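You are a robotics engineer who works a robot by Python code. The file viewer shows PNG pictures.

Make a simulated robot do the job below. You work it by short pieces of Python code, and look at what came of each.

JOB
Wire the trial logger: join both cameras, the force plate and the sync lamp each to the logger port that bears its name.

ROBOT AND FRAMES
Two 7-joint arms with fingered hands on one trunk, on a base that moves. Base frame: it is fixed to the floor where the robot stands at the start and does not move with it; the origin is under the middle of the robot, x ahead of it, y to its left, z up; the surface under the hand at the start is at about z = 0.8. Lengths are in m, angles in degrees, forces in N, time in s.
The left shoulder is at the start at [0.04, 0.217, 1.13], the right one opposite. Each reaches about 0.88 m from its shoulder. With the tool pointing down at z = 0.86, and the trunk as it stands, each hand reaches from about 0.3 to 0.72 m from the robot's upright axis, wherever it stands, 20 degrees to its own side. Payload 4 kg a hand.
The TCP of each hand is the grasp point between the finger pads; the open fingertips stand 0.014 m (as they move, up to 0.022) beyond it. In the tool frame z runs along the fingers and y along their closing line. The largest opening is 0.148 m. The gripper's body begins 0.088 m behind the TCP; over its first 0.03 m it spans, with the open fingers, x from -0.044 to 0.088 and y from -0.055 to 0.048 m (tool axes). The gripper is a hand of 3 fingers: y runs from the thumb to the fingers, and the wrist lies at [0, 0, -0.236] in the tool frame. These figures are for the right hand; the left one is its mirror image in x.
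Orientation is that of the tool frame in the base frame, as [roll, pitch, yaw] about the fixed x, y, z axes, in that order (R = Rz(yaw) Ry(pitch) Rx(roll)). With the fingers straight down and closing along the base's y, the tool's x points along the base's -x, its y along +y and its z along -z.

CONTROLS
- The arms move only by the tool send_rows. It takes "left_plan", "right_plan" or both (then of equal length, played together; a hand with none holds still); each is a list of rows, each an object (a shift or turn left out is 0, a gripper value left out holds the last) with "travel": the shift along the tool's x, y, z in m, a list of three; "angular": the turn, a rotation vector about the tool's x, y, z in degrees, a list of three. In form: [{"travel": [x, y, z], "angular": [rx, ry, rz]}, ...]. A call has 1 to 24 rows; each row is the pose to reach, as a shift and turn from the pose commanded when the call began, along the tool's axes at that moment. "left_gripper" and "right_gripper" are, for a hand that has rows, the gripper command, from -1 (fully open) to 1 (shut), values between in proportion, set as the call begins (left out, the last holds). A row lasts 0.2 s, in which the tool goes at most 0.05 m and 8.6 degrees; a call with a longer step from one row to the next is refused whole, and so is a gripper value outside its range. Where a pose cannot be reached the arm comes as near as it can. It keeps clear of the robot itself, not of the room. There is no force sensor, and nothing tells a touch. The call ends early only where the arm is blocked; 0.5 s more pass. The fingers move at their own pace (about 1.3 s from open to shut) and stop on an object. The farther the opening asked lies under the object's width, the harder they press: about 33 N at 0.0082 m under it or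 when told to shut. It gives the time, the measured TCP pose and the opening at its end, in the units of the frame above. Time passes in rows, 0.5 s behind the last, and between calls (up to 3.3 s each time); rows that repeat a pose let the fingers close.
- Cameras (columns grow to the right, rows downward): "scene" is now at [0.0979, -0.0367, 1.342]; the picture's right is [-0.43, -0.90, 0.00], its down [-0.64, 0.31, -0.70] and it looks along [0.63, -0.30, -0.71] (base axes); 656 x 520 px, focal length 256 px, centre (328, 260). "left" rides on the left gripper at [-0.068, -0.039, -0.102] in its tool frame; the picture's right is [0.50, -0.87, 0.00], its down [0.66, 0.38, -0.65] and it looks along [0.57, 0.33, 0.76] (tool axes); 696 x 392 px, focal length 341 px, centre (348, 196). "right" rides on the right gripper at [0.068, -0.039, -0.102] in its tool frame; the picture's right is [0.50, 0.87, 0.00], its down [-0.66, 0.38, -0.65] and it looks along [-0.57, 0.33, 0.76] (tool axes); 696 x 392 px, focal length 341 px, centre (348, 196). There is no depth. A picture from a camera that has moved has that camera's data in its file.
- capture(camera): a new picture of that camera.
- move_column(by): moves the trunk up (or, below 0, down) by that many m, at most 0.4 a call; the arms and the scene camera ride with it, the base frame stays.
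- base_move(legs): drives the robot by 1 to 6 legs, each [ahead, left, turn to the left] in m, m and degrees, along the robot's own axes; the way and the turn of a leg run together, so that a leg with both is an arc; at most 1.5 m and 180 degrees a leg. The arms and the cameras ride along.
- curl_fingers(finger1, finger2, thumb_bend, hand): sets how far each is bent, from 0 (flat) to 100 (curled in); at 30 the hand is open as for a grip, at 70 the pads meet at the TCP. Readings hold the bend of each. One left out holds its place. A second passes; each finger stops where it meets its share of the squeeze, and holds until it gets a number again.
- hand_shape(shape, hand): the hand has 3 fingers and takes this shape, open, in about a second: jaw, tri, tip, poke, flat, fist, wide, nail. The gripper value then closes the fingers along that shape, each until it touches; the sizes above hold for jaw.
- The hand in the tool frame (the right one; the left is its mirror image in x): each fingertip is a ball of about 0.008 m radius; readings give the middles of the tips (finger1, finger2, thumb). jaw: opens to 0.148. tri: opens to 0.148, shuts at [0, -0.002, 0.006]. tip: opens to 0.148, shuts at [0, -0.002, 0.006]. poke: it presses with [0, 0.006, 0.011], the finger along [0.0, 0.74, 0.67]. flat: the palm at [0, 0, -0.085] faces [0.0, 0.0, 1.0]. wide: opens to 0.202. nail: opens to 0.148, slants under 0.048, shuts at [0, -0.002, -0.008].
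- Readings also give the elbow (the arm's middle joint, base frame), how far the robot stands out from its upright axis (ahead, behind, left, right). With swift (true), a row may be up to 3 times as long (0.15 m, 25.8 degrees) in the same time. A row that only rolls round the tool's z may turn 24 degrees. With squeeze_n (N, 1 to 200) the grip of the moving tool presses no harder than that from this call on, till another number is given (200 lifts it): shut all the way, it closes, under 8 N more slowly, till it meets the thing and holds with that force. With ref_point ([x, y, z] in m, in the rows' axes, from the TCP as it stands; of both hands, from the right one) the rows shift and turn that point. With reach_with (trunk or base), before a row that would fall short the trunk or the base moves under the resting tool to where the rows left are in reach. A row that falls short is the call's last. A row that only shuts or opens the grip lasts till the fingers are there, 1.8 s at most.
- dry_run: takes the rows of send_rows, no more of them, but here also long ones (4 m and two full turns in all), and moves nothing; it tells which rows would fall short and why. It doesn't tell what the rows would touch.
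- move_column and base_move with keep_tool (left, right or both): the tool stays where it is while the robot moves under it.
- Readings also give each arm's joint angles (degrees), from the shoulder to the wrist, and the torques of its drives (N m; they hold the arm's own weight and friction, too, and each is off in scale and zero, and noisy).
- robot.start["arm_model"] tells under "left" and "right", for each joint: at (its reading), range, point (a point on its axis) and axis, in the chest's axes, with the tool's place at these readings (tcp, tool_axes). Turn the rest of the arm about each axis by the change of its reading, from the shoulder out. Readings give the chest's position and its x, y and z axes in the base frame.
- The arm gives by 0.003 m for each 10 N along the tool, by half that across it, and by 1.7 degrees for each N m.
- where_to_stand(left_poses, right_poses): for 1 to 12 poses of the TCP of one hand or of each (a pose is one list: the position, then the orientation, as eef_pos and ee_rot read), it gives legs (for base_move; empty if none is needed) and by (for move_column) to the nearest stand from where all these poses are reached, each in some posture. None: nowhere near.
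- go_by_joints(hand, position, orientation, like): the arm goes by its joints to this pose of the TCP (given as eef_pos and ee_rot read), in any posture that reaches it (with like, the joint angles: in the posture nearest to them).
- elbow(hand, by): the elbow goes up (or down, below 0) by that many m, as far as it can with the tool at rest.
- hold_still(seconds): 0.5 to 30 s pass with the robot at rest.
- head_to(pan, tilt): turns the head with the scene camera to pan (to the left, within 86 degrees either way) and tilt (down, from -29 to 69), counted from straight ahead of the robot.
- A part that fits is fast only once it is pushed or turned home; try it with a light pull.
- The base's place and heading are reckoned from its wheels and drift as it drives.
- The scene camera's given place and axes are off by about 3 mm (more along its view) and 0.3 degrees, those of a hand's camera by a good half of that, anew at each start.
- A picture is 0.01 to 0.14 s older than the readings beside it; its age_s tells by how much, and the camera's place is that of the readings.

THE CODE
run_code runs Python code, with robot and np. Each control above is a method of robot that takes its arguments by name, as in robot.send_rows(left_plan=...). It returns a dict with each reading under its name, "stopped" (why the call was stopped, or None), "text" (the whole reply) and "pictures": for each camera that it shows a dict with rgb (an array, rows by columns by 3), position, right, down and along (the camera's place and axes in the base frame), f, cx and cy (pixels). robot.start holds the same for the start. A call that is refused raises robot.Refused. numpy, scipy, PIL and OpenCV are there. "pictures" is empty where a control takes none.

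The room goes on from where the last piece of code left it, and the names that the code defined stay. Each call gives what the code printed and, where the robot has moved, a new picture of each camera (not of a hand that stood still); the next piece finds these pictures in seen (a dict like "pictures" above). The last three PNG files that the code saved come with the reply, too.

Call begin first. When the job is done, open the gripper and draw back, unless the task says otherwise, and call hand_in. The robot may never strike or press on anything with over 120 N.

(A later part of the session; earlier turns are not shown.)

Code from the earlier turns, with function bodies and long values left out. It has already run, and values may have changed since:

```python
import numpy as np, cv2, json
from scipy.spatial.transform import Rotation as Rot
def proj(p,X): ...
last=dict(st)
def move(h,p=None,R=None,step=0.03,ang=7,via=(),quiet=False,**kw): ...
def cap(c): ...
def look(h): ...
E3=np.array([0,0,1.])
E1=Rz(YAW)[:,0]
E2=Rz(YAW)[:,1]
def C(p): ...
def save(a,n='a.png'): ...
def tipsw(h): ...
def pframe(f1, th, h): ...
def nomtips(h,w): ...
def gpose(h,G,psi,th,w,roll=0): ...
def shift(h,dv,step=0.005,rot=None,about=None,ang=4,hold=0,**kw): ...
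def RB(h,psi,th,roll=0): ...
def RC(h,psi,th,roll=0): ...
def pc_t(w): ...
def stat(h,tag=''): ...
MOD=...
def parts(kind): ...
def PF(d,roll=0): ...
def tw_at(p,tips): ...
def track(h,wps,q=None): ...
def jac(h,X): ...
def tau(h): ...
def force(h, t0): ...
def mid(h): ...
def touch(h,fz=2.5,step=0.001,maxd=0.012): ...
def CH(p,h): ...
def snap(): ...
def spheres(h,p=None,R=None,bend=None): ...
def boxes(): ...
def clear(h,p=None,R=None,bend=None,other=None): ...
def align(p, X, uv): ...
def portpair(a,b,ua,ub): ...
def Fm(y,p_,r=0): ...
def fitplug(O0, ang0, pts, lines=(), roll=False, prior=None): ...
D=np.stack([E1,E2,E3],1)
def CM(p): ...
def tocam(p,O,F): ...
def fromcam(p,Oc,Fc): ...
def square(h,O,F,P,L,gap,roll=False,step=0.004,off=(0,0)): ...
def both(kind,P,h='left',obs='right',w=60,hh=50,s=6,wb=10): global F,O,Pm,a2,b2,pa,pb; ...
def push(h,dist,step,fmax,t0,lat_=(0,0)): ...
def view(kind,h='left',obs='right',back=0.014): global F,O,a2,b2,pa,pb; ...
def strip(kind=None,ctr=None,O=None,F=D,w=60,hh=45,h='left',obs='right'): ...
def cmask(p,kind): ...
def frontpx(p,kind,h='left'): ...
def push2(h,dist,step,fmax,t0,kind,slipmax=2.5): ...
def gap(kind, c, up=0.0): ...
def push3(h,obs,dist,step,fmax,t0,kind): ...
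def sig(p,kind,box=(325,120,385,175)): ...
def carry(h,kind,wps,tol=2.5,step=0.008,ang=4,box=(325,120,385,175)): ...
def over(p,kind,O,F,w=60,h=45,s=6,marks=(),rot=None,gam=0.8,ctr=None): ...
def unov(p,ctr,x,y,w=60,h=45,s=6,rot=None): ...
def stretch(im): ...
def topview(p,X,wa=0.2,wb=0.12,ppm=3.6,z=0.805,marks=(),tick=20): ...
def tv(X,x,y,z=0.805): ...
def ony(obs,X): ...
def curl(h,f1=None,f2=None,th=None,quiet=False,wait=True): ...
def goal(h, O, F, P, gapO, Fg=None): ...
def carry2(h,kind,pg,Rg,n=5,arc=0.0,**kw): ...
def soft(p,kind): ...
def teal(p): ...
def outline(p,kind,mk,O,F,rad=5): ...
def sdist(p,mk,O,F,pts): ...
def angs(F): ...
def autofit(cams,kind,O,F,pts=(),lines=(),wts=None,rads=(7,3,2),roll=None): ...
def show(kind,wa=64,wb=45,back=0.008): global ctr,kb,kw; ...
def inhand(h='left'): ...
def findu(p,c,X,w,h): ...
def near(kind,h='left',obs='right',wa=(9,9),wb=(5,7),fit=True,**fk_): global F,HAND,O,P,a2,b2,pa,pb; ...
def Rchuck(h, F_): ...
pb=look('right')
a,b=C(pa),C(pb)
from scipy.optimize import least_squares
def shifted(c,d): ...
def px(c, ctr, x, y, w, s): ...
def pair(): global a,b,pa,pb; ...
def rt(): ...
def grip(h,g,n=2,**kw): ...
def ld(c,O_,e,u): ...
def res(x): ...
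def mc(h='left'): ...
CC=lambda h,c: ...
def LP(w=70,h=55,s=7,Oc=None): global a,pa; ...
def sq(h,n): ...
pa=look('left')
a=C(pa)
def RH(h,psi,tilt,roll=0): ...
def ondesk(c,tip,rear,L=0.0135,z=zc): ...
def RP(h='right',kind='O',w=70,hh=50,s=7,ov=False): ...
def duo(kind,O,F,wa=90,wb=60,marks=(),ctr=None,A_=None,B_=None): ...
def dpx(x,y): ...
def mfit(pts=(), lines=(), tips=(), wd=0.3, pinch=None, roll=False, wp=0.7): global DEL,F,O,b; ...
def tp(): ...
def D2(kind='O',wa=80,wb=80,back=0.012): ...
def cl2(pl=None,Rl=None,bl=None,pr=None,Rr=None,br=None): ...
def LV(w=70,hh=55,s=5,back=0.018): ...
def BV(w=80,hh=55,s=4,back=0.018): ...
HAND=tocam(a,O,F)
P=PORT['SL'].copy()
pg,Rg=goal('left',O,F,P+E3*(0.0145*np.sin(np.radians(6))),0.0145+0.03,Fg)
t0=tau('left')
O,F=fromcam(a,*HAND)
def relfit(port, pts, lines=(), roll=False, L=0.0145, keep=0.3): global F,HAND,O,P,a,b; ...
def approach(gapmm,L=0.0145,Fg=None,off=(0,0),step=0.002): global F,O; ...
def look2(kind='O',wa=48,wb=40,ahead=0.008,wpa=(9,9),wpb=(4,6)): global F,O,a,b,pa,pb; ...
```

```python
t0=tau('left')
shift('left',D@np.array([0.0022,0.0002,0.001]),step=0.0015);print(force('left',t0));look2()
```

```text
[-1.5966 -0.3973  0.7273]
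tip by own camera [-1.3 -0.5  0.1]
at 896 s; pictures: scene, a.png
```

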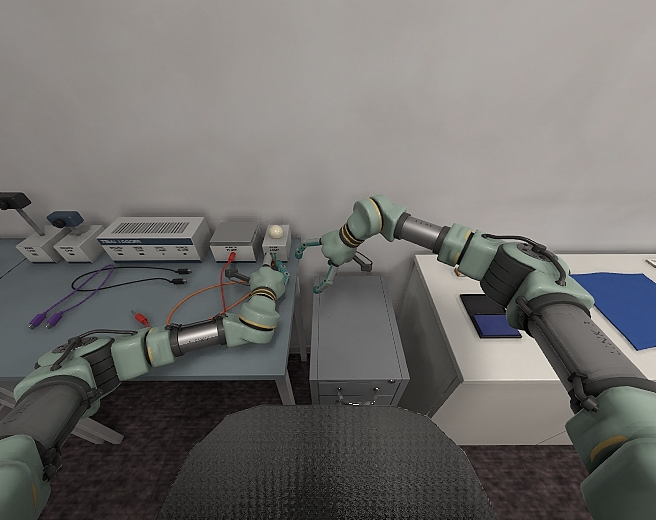

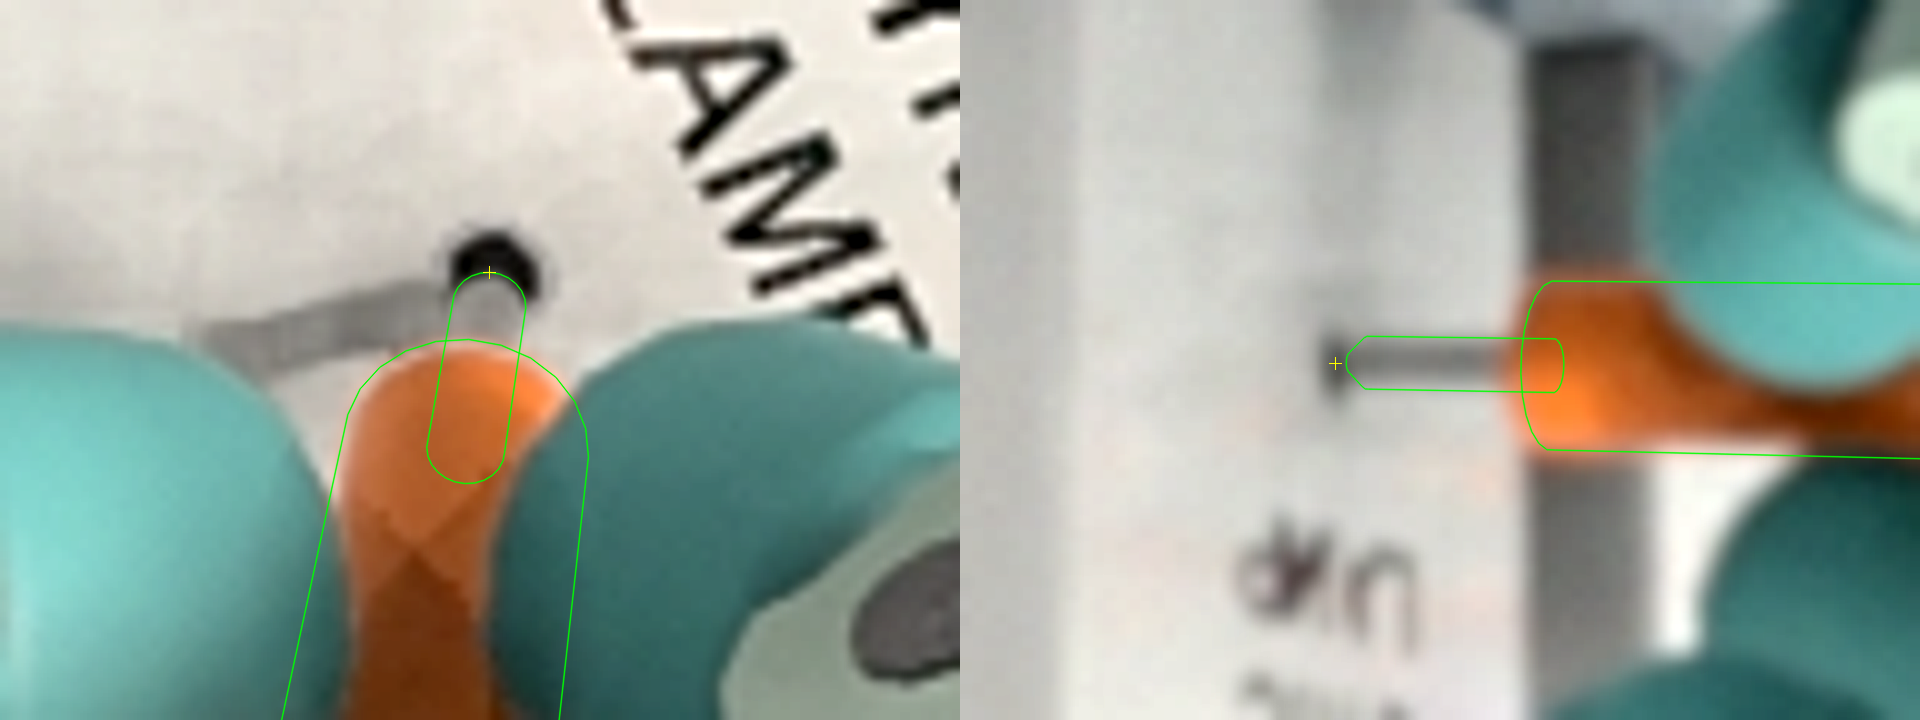

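```python
def crop(c,X,w,h,s,rot=False):
    u=np.round(proj(c,X)).astype(int);im=c['rgb'][max(u[1]-h,0):u[1]+h,max(u[0]-w,0):u[0]+w]
    im=cv2.resize(im,(2*w*s,2*h*s),interpolation=cv2.INTER_CUBIC);return im[::-1,::-1] if rot else im
def frame(ua=(352,145),w=40):
    l=cap('left')['rgb'];r=dict(b);r['rgb']=cap('right')['rgb']
    A=cv2.resize(l[ua[1]-50:ua[1]+50,ua[0]-w:ua[0]+w],None,fx=4,fy=4,interpolation=cv2.INTER_CUBIC)
    B=crop(r,P-E1*0.02,w,22,4,True);B=np.clip(B*1.35,0,255).astype(np.uint8)
    return np.vstack([A,B])
def pushseq(steps,fmax=6,show=6):
    ims=[]
    for d in steps:
        shift('left',D@np.array(d)*1e-3,step=0.0015);F_=force('left',t0)
        print('ctr',np.round((tipsw('left').mean(0)-P)@D*1e3,1),'F',np.round(F_,1),np.round(np.array(last['left_fingertips'])*1e3,1).tolist());ims.append(frame())
        if np.linalg.norm(F_)>fmax or last.get('stopped'): break
    save(np.hstack(ims[-show:]))
pushseq([(1.5,0.2,0),(1.5,0,0),(1.5,0,-0.2),(1.5,0,-0.4),(1.5,0,-0.5)],fmax=4.5)
```

```text
ctr [-38.9  -1.1   4.1] F [-2.4  0.2  0.9] [[-10.1, 6.1, 5.7], [10.9, 6.6, 5.8], [-0.6, -11.8, 5.7]]
ctr [-36.4  -1.2   2.8] F [-1.7  0.   0.4] [[-10.1, 6.1, 5.7], [10.9, 6.6, 5.8], [-0.6, -11.8, 5.7]]
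ctr [-34.9  -0.3   1.9] F [-1.9 -0.4  0.1] [[-10.1, 6.1, 5.7], [10.9, 6.6, 5.8], [-0.6, -11.8, 5.7]]
ctr [-34.5  -0.1   1.9] F [-5.4  0.3  1. ] [[-9.7, 5.7, 5.0], [10.9, 6.6, 5.8], [-0.6, -11.8, 5.7]]
at 899 s; pictures: scene, left, a.png
```

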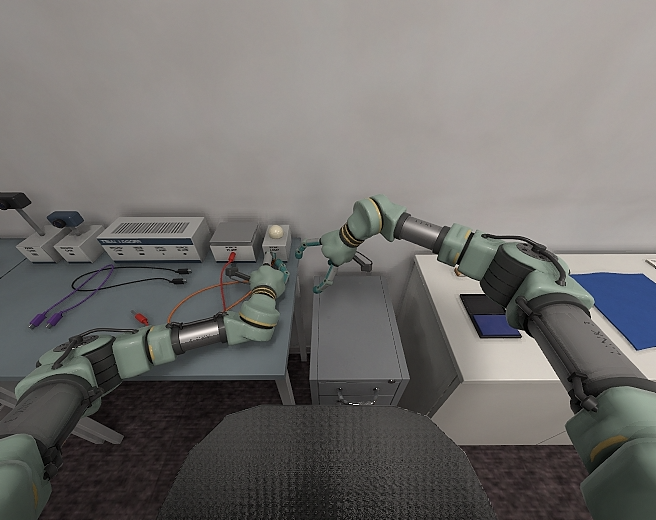

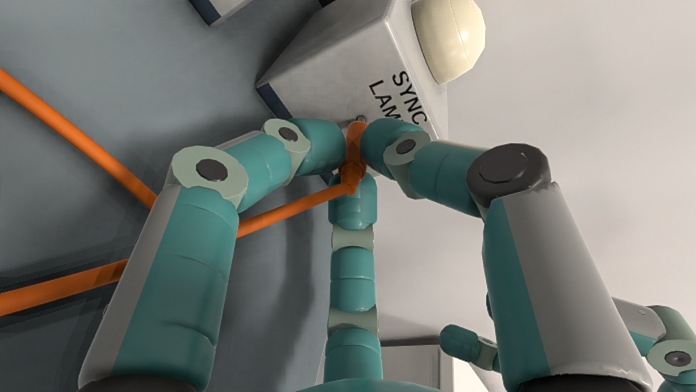

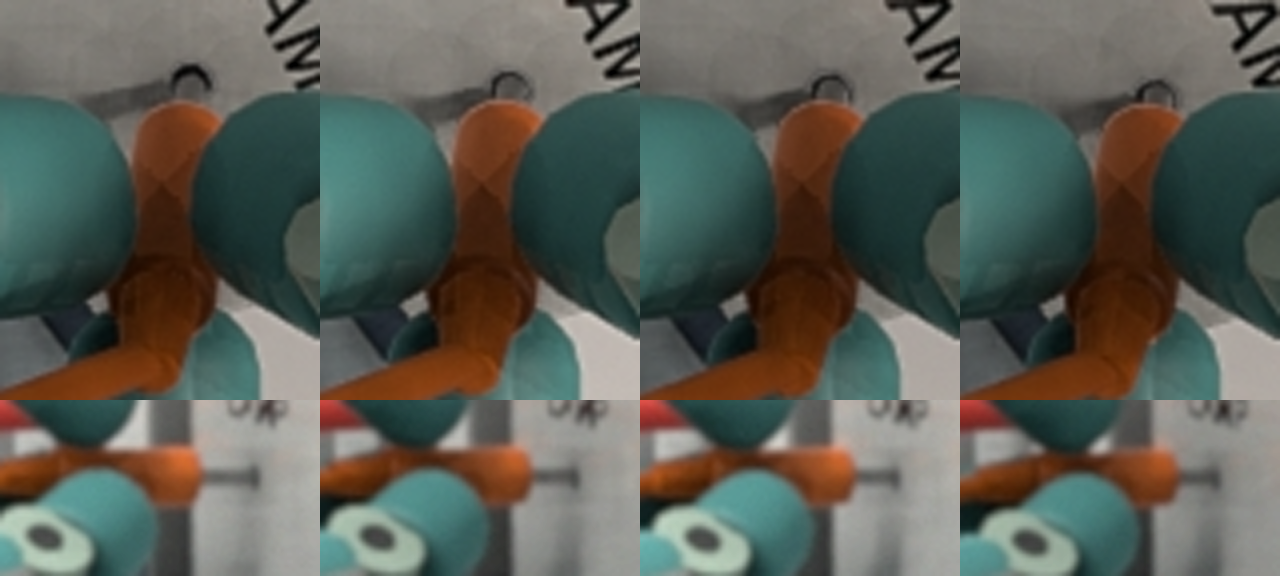

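```python
pushseq([(1.2,0,-0.3),(1.2,0,-0.3),(1.2,0,-0.3),(1.2,0,-0.2)],fmax=10)
```

```text
ctr [-34.3  -0.1   2. ] F [-4.2  0.2  0.9] [[-9.7, 5.7, 5.0], [10.9, 6.6, 5.8], [-0.6, -11.8, 5.7]]
ctr [-32.6  -0.9   2.6] F [-4.7  0.4  0.4] [[-8.3, 5.8, 4.6], [10.9, 6.6, 5.8], [-0.6, -11.8, 5.7]]
ctr [-31.1  -1.    2.2] F [-5.9  0.2  1.4] [[-9.5, 8.1, 5.4], [10.9, 6.6, 5.8], [-0.6, -11.8, 5.7]]
ctr [-30.9  -1.    2.2] F [-4.2 -0.   1. ] [[-9.5, 8.1, 5.4], [10.9, 6.6, 5.8], [-0.6, -11.8, 5.7]]
at 900 s; pictures: scene, left, a.png
```

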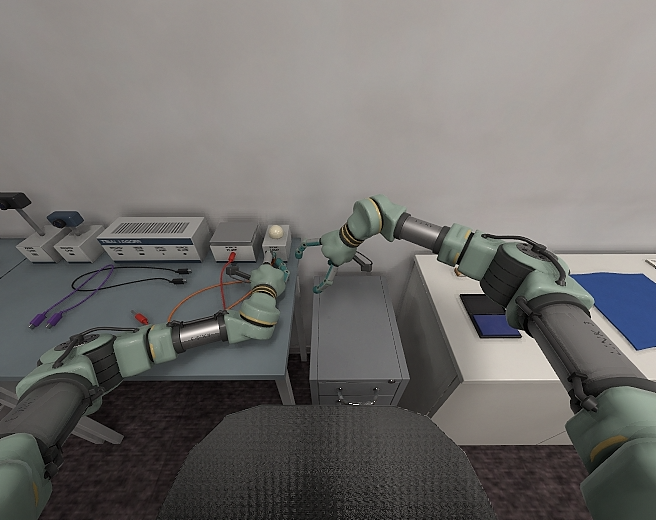

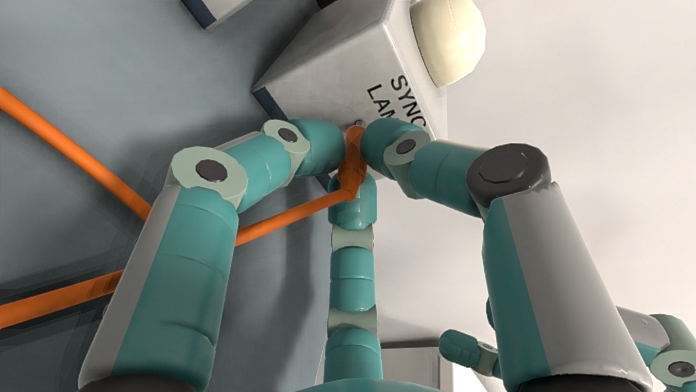

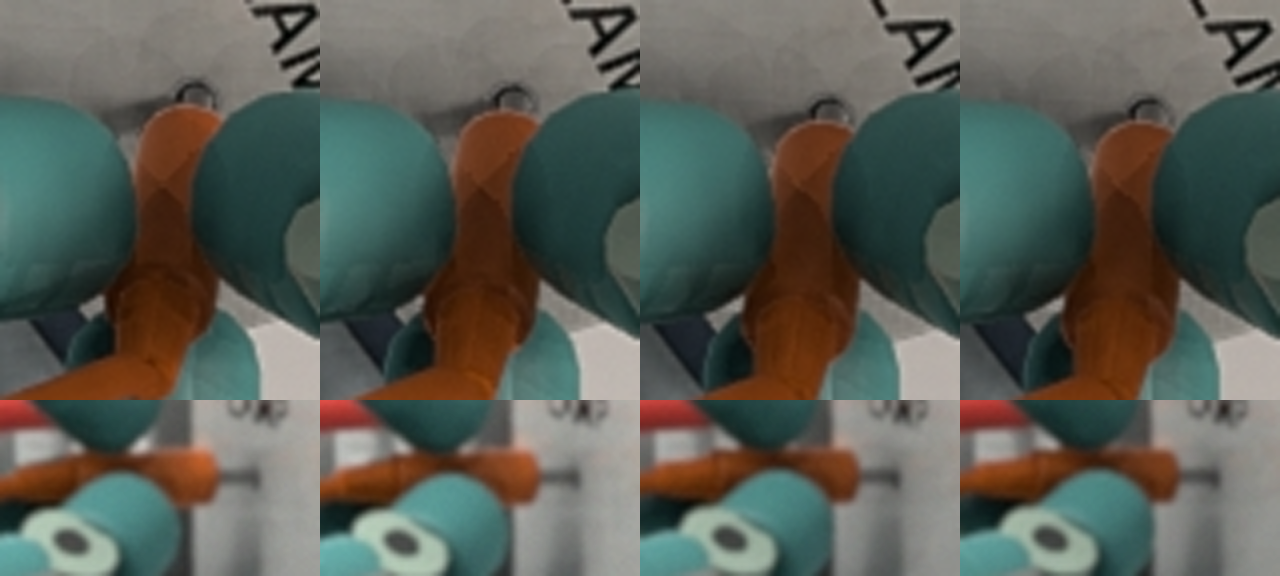

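```python
shift('left',-E1*0.001,step=0.0015)
curl('left',66,66,65.5);ims=[frame()]
for d in [(-4,0.4,-0.6),(-4,0.3,-0.4)]:
    shift('left',D@np.array(d)*1e-3,step=0.0015);ims.append(frame());print(np.round((tipsw('left').mean(0)-P)@D*1e3,1))
save(np.hstack(ims))
```

```text
bend [66.0, 66.0, 65.0] tips [[-13.2, 8.0, 5.6], [12.4, 8.6, 6.1], [0.9, -17.9, 5.9]]
[-34.2  -0.1   2.3]
[-37.4   0.8   0.8]
at 904 s; pictures: scene, left, a.png
```

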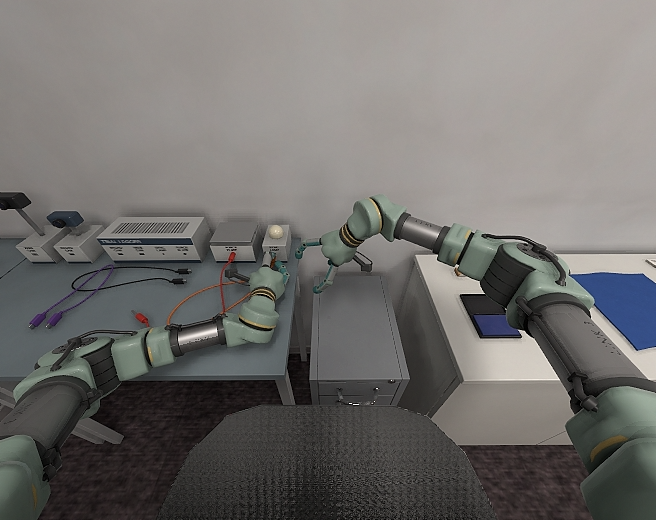

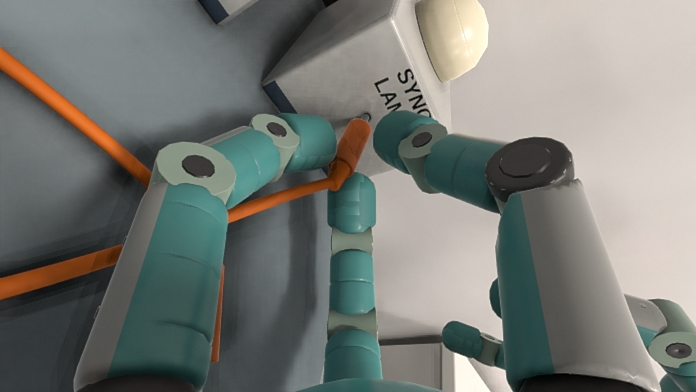

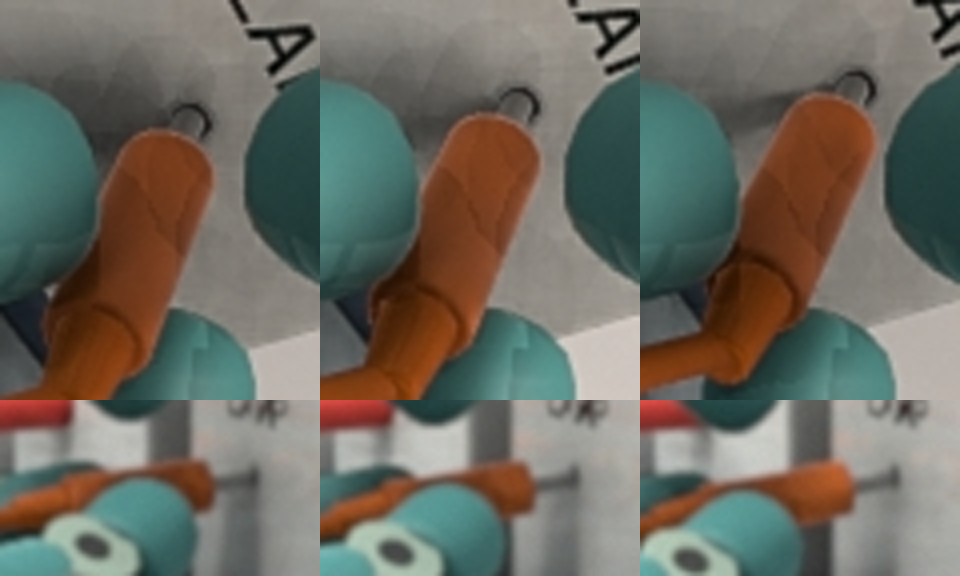

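```python
sq('left',6);ims=[]
curl('left',67.5,67.5);ims.append(frame())
shift('left',D@np.array([0.003,0,0.0005]),step=0.001);ims.append(frame());print(np.round(force('left',t0),1),last['left_fingertips'])
curl('left',68.5,68.5);ims.append(frame())
shift('left',D@np.array([0.0025,0,0]),step=0.001);ims.append(frame());print(np.round(force('left',t0),1),last['left_fingertips'])
print(np.round((tipsw('left')-P)@D*1e3,1));save(np.hstack(ims))
```

```text
bend [67.0, 67.0, 65.0] tips [[-12.6, 7.1, 6.0], [10.9, 6.8, 6.5], [0.9, -17.9, 5.9]]
[-3.1  0.2  0.9] [[-0.0126, 0.0071, 0.006], [0.0109, 0.0068, 0.0065], [0.0009, -0.0179, 0.0059]]
bend [67.0, 68.0, 65.0] tips [[-11.3, 6.2, 6.8], [11.4, 5.6, 5.9], [0.9, -17.9, 5.9]]
[-4.2  0.4  1. ] [[-0.0113, 0.0052, 0.0058], [0.0118, 0.0059, 0.0069], [0.0009, -0.0179, 0.0059]]
[[-33.6  12.5  -3.9]
 [-31.7 -10.5  -4.7]
 [-28.5   0.5  18.8]]
at 910 s; pictures: scene, left, a.png
```

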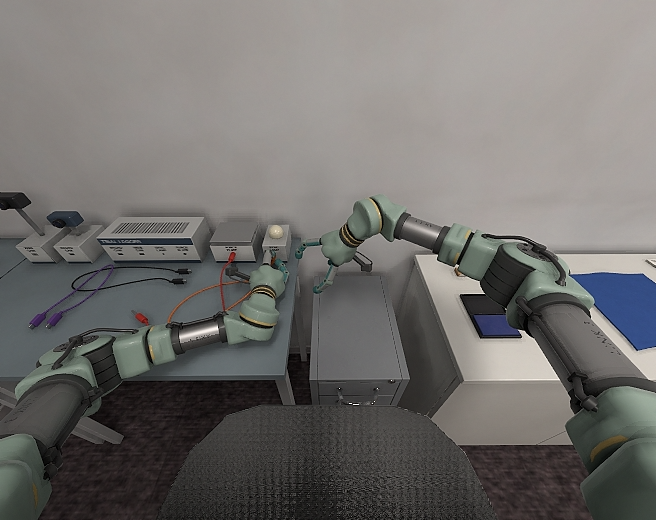

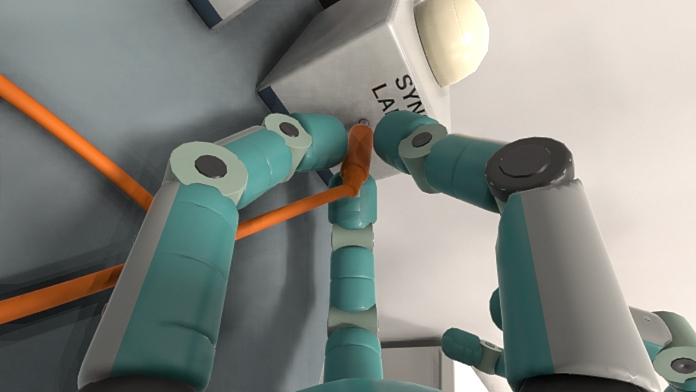

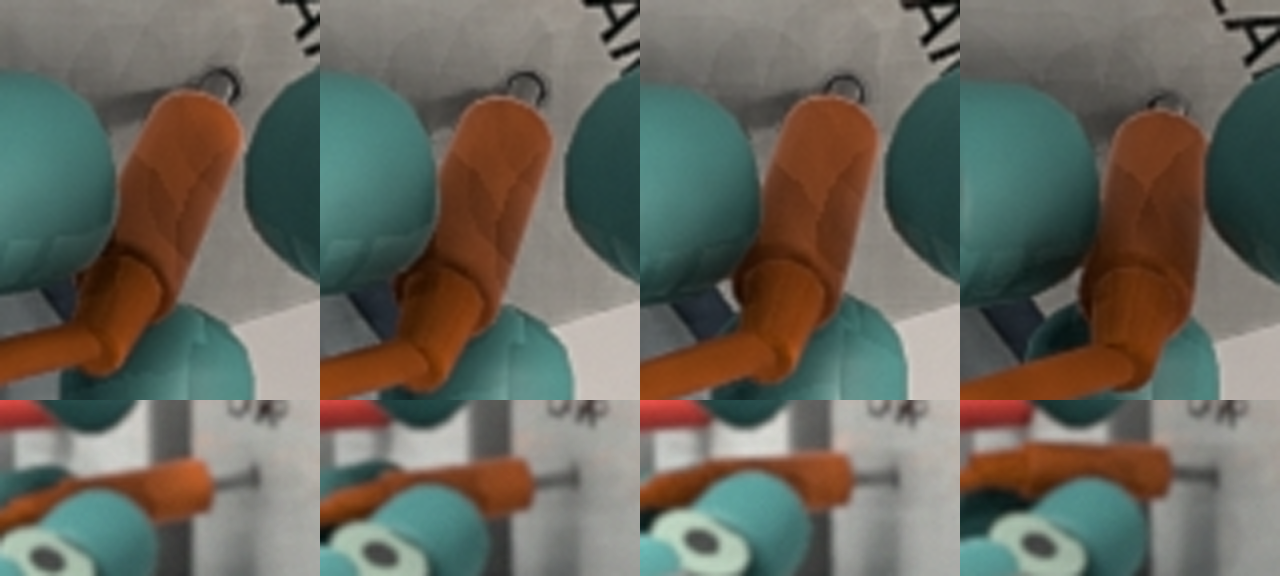

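```python
ims=[]
def st(d,step=0.001):
    shift('left',D@np.array(d)*1e-3,step=step);ims.append(frame());print(np.round((tipsw('left')-P)@D*1e3,1).tolist(),np.round(force('left',t0),1))
st((0,0,-2.5))
curl('left',69,69);st((0,0,-1.5))
st((-3,0,0));st((-3,0,0))
save(np.hstack(ims))
```

```text
[[-33.8, 9.9, -6.6], [-32.3, -9.9, -6.4], [-28.1, -0.6, 16.6]] [-1.6  0.3  0.4]
bend [68.0, 69.0, 65.0] tips [[-8.5, 5.0, 5.3], [9.3, 4.6, 6.6], [0.9, -17.9, 5.9]]
[[-32.7, 9.4, -8.0], [-32.5, -6.8, -7.4], [-28.3, 1.0, 15.1]] [ 0.6 -0.3  0.1]
[[-35.5, 10.4, -8.0], [-35.1, -7.9, -7.2], [-31.3, 0.3, 15.1]] [-1.8 -0.   0.4]
[[-39.1, 11.7, -7.9], [-38.7, -6.6, -7.1], [-34.9, 1.5, 15.2]] [-0.5 -0.7  0.3]
at 917 s; pictures: scene, left, a.png
```

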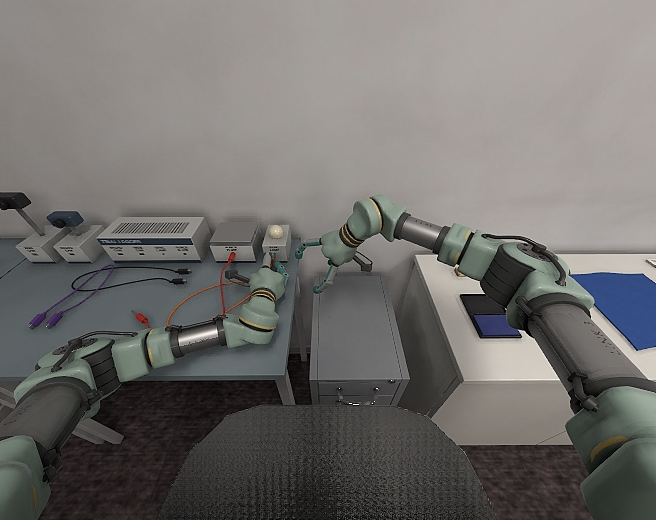

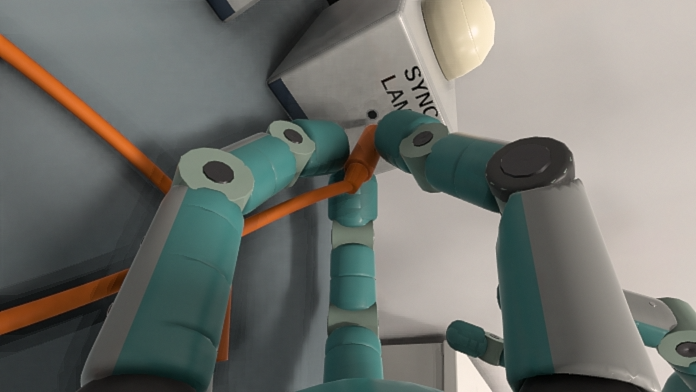

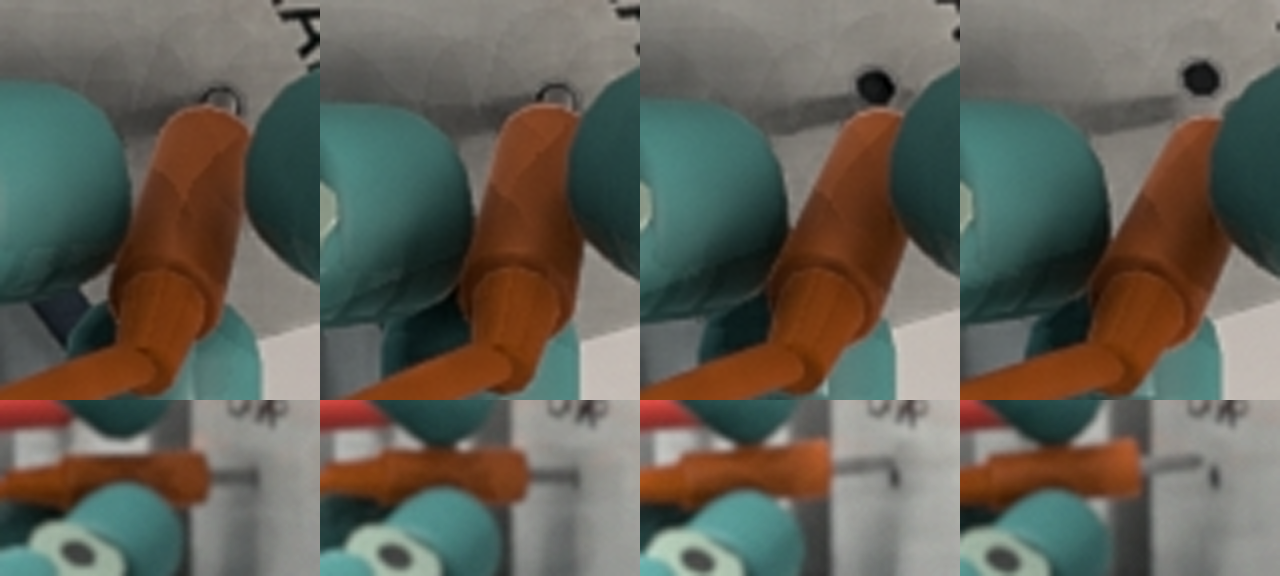

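```python
shift('left',D@np.array([-0.001,0,0.002]),step=0.001,squeeze_n=7)
curl('left',68.2,68.2,66.5);curl('left',68.2,68.2,68.3)
look2(wa=60,wb=48,ahead=0.0)
```

```text
bend [67.0, 68.0, 66.0] tips [[-9.5, 6.6, 5.9], [9.6, 6.9, 7.0], [0.8, -15.5, 5.3]]
bend [68.0, 67.0, 68.0] tips [[-10.8, 5.3, 6.3], [10.1, 5.0, 6.3], [0.6, -11.9, 5.8]]
tip by own camera [ 0.3  0.9 -4.8]
at 923 s; pictures: scene, left, a.png
```

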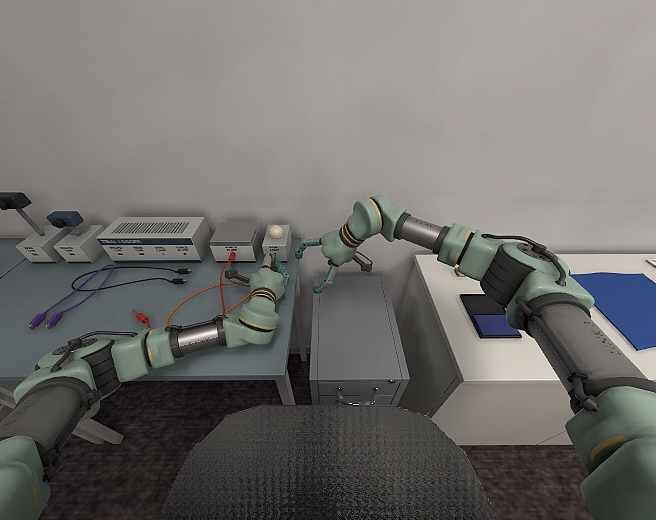

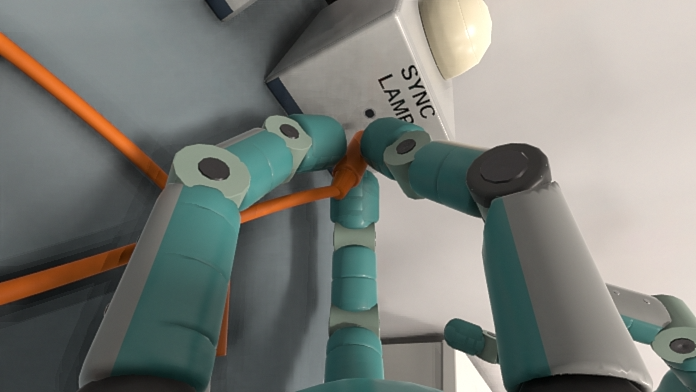

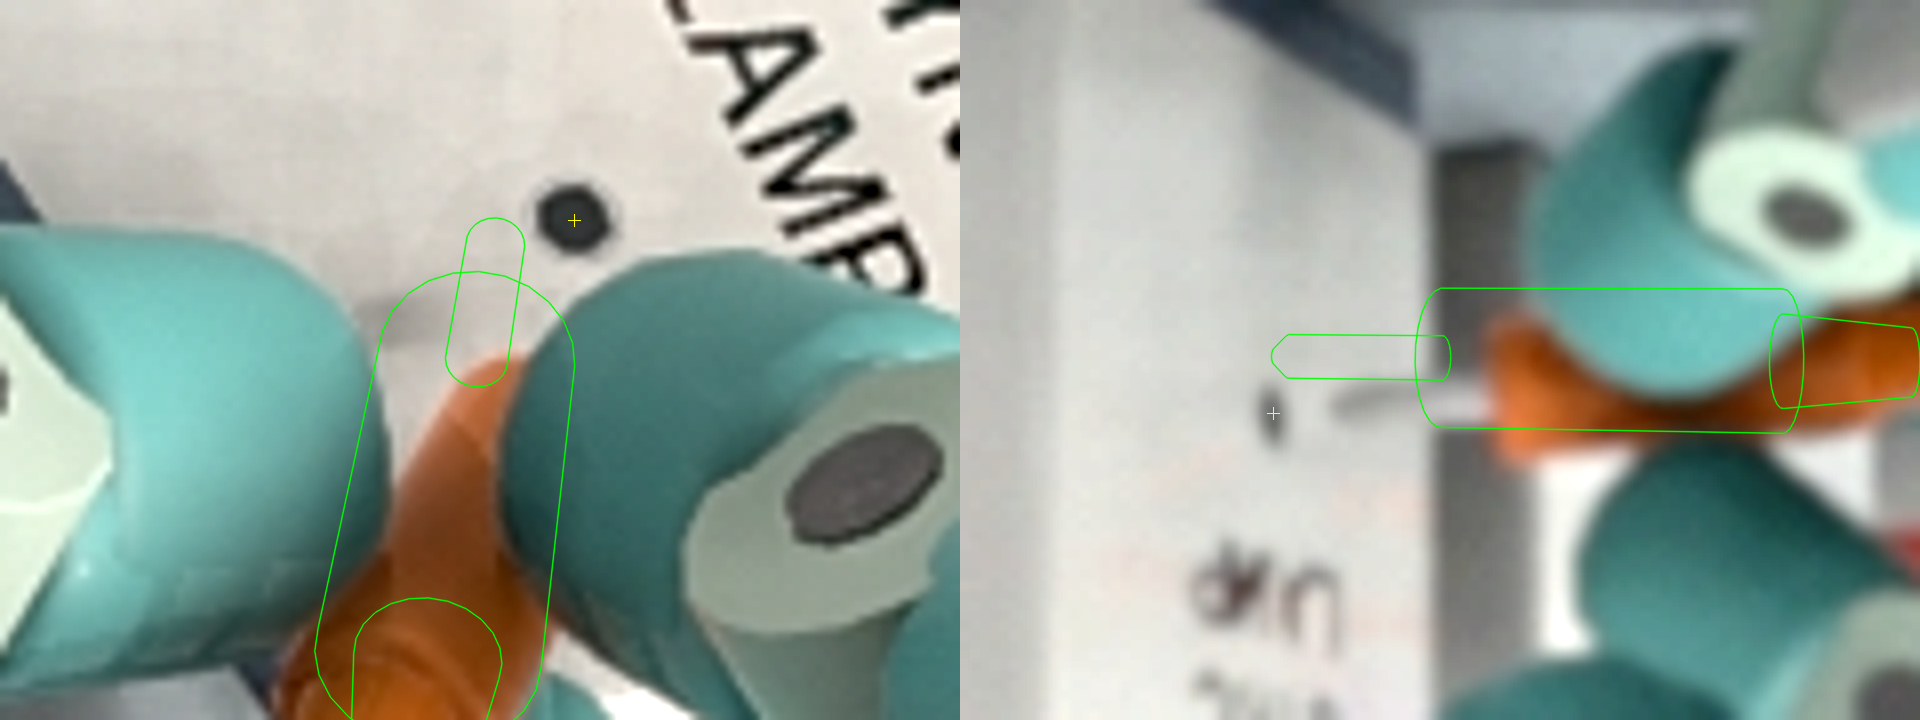

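```python
uA=[dpx(1340,405)[1],dpx(1500,390)[1],dpx(1860,362)[1]]
O=O-F[:,0]*0.006+E3*0.002;F=Fm(-5,6)
for k in range(2):
    O,F=autofit([a],'O',O,F,pts=[(b,*uA[0],(0.0135,0,0)),(b,*uA[1],(0,0,0))],lines=[(b,*uA[2],(0,0))],rads=(6,3,2))
print(np.round((O+F[:,0]*0.0145-P)@D*1e3,1),np.round((tipsw('left')-O)@F*1e3,1))
duo('O',O,F,wa=60,wb=48,marks=[P],ctr=O-F[:,0]*0.012)
```

```text
n [21] med [0.33] shift [-0.8 -2.8  1. ] yaw,pitch,roll [-9.7  7.  -0. ]
n [24] med [0.28] shift [0.2 0.1 0. ] yaw,pitch,roll [-7.1  5.9  0. ]
[-6.4 -3.5  1.7] [[-21.6  11.1  -3.7]
 [-18.1  -9.5  -3.8]
 [-15.2   0.4  12.7]]
at 923 s; pictures: a.png
```

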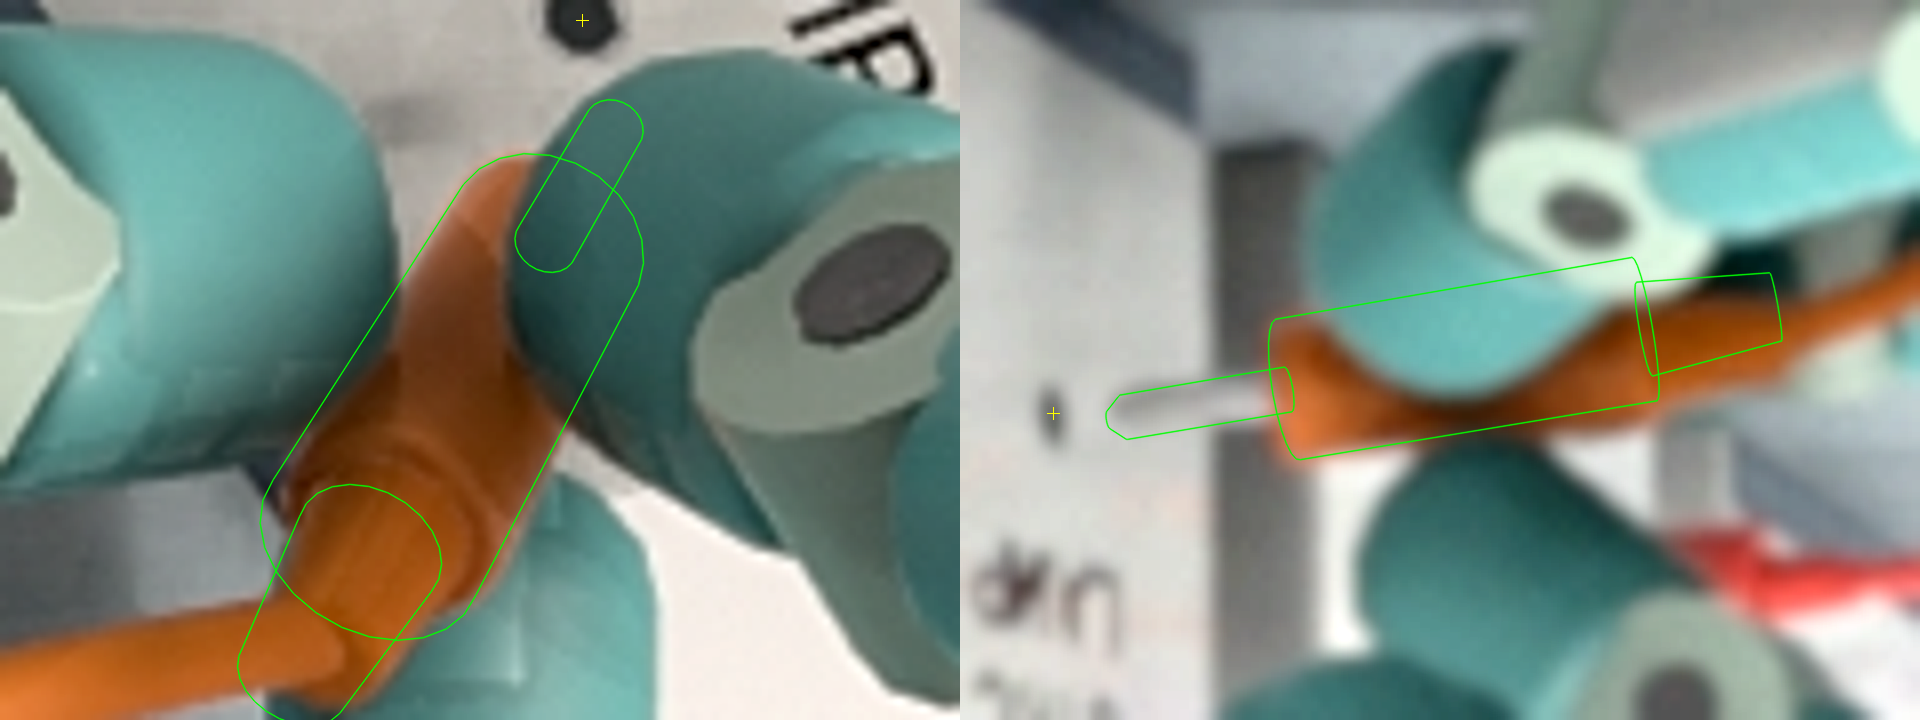

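```python
HAND=tocam(a,O,F)
relfit([(582,20),(1053,414)],[(385,527,-28),(325,658,-38),(540,250,0),(1128,412,12.75),(1287,392,0),(1785,338,-38,0.6)],lines=[(1600,360,(0,0))],keep=0.1)
print(np.round((tipsw('left')-O)@F*1e3,1))
duo('O',O,F,wa=60,wb=48,marks=[P],ctr=O-F[:,0]*0.012)
```

```text
port [ 0.6621 -0.5827  0.8402] [array([ 0.1, -0. ]), array([ 0., -0.])]
res [ 0.6  0.4 -0.4 -0.3  0.5 -0.5  0.3 -0.7  0.3 -0.3 -0.1  0.  -0.2 -0.   0.1  0.1] 
ypr [-8.5  2.4  0. ] tip rel port [-6.6 -3.9  0.7] front [-20.9  -1.7   0.1]
[[-21.4  10.6  -5. ]
 [-17.4  -9.9  -4.9]
 [-15.7  -0.   11.7]]
at 923 s; pictures: a.png
```

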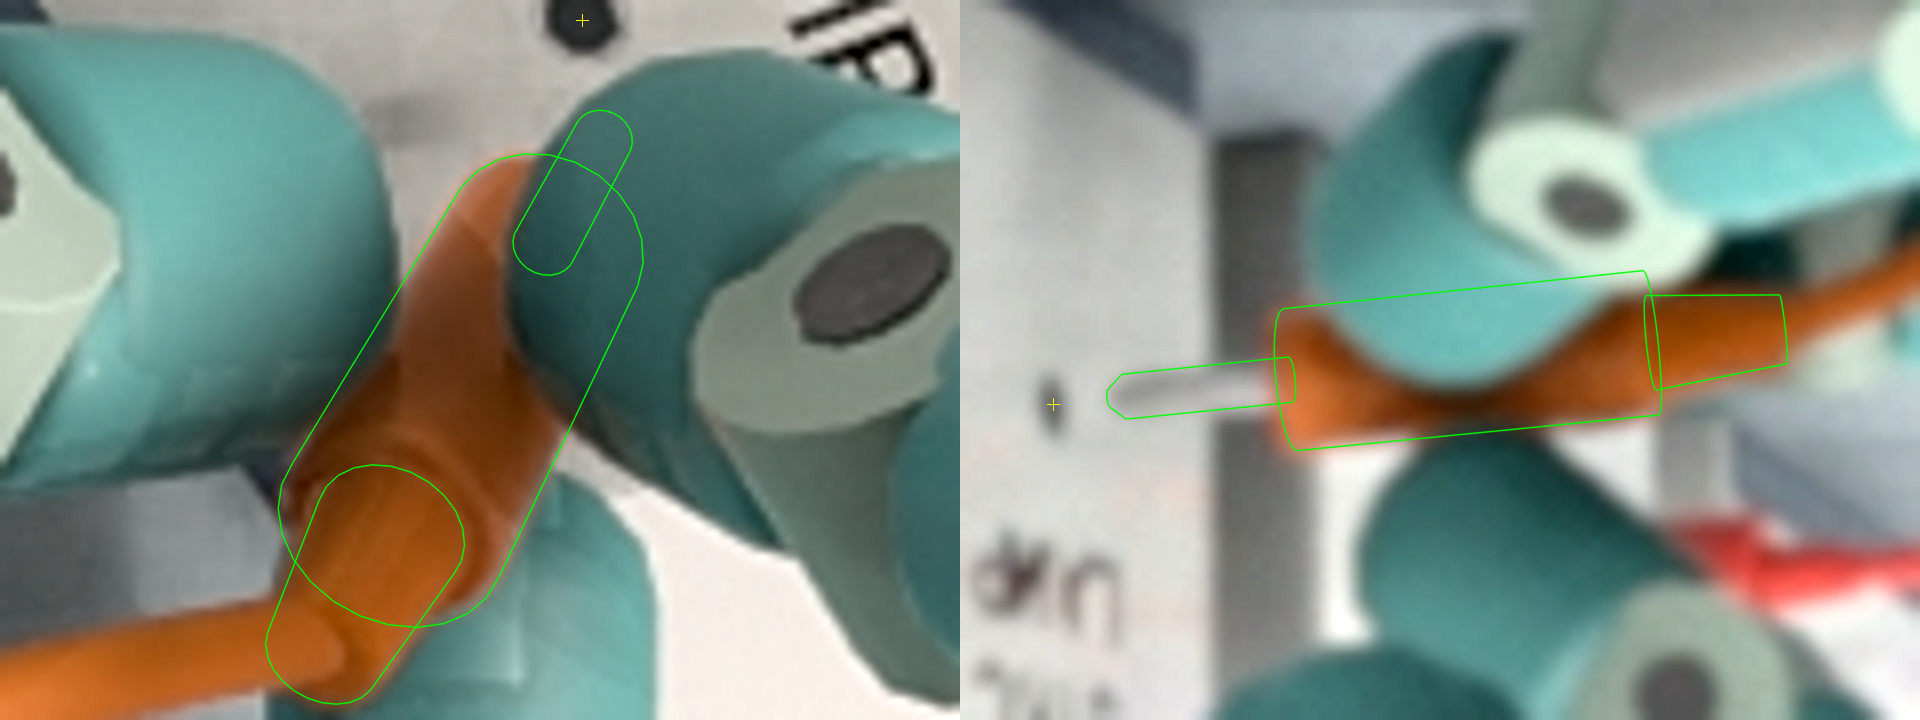

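```python
approach(2,Fg=Fm(-4,-1));look2(wa=60,wb=40,ahead=0.004)
```

```text
move [ 4.6  3.9 -0.7] [0.4 3.4 4.5]
tip by own camera [-4.4 -0.6  2.1]
at 925 s; pictures: scene, left, a.png
```

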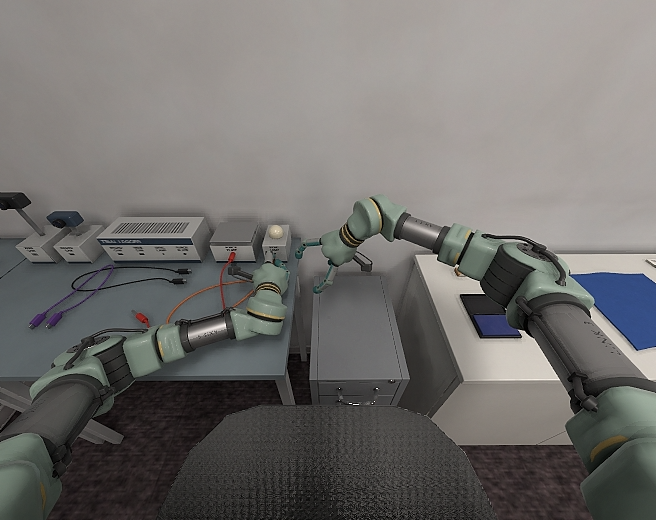

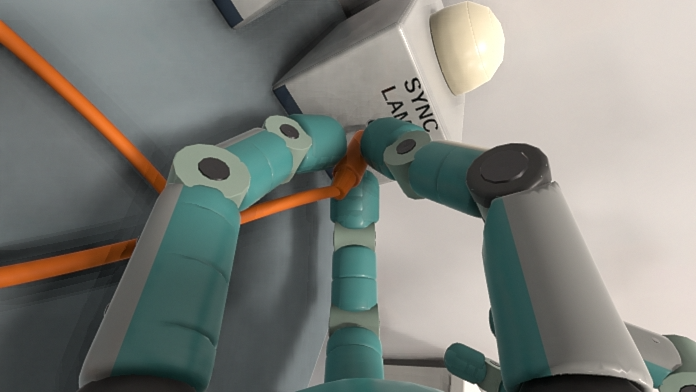

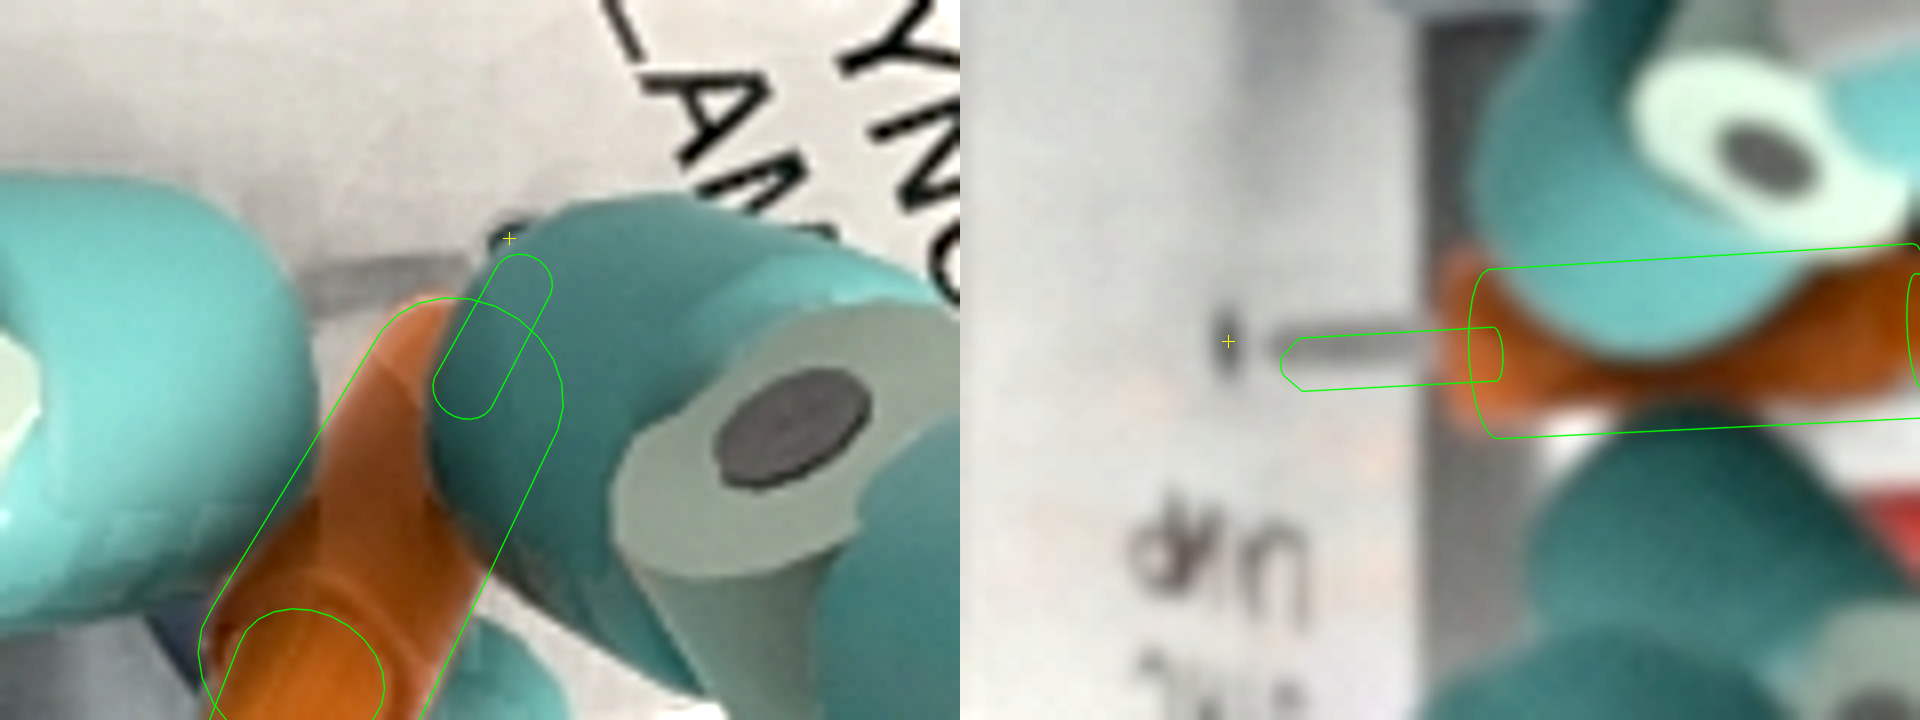

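```python
t0=tau('left');pushseq([(1.5,0,0),(1.5,0,0),(1.5,-0.3,0),(1.5,-0.5,0),(1.2,-0.5,0),(1,-0.4,0)],fmax=4.5)
```

```text
ctr [-34.6   1.8   2.2] F [-0.5  0.2  0.6] [[-10.8, 5.3, 6.3], [10.1, 5.0, 6.3], [0.6, -11.9, 5.8]]
ctr [-32.1   2.9   1.9] F [-0.6  0.7 -0.1] [[-10.8, 5.3, 6.3], [10.1, 5.0, 6.3], [0.6, -11.9, 5.8]]
ctr [-32.4   2.3   1.1] F [ 0.5  0.2 -0.2] [[-10.8, 5.3, 6.3], [10.1, 5.0, 6.3], [0.6, -11.9, 5.8]]
ctr [-29.3   1.4   1.3] F [-0.6  0.1 -0. ] [[-10.8, 5.3, 6.3], [10.1, 5.0, 6.3], [0.6, -11.9, 5.8]]
ctr [-27.6   1.4   1.4] F [-2.   0.5  0.4] [[-10.8, 5.3, 6.3], [10.1, 5.0, 6.3], [0.6, -11.9, 5.8]]
ctr [-27.6   0.2   0.9] F [-1.6 -0.4  0.4] [[-10.8, 5.3, 6.3], [10.1, 5.0, 6.3], [0.6, -11.9, 5.8]]
at 929 s; pictures: scene, left, a.png
```

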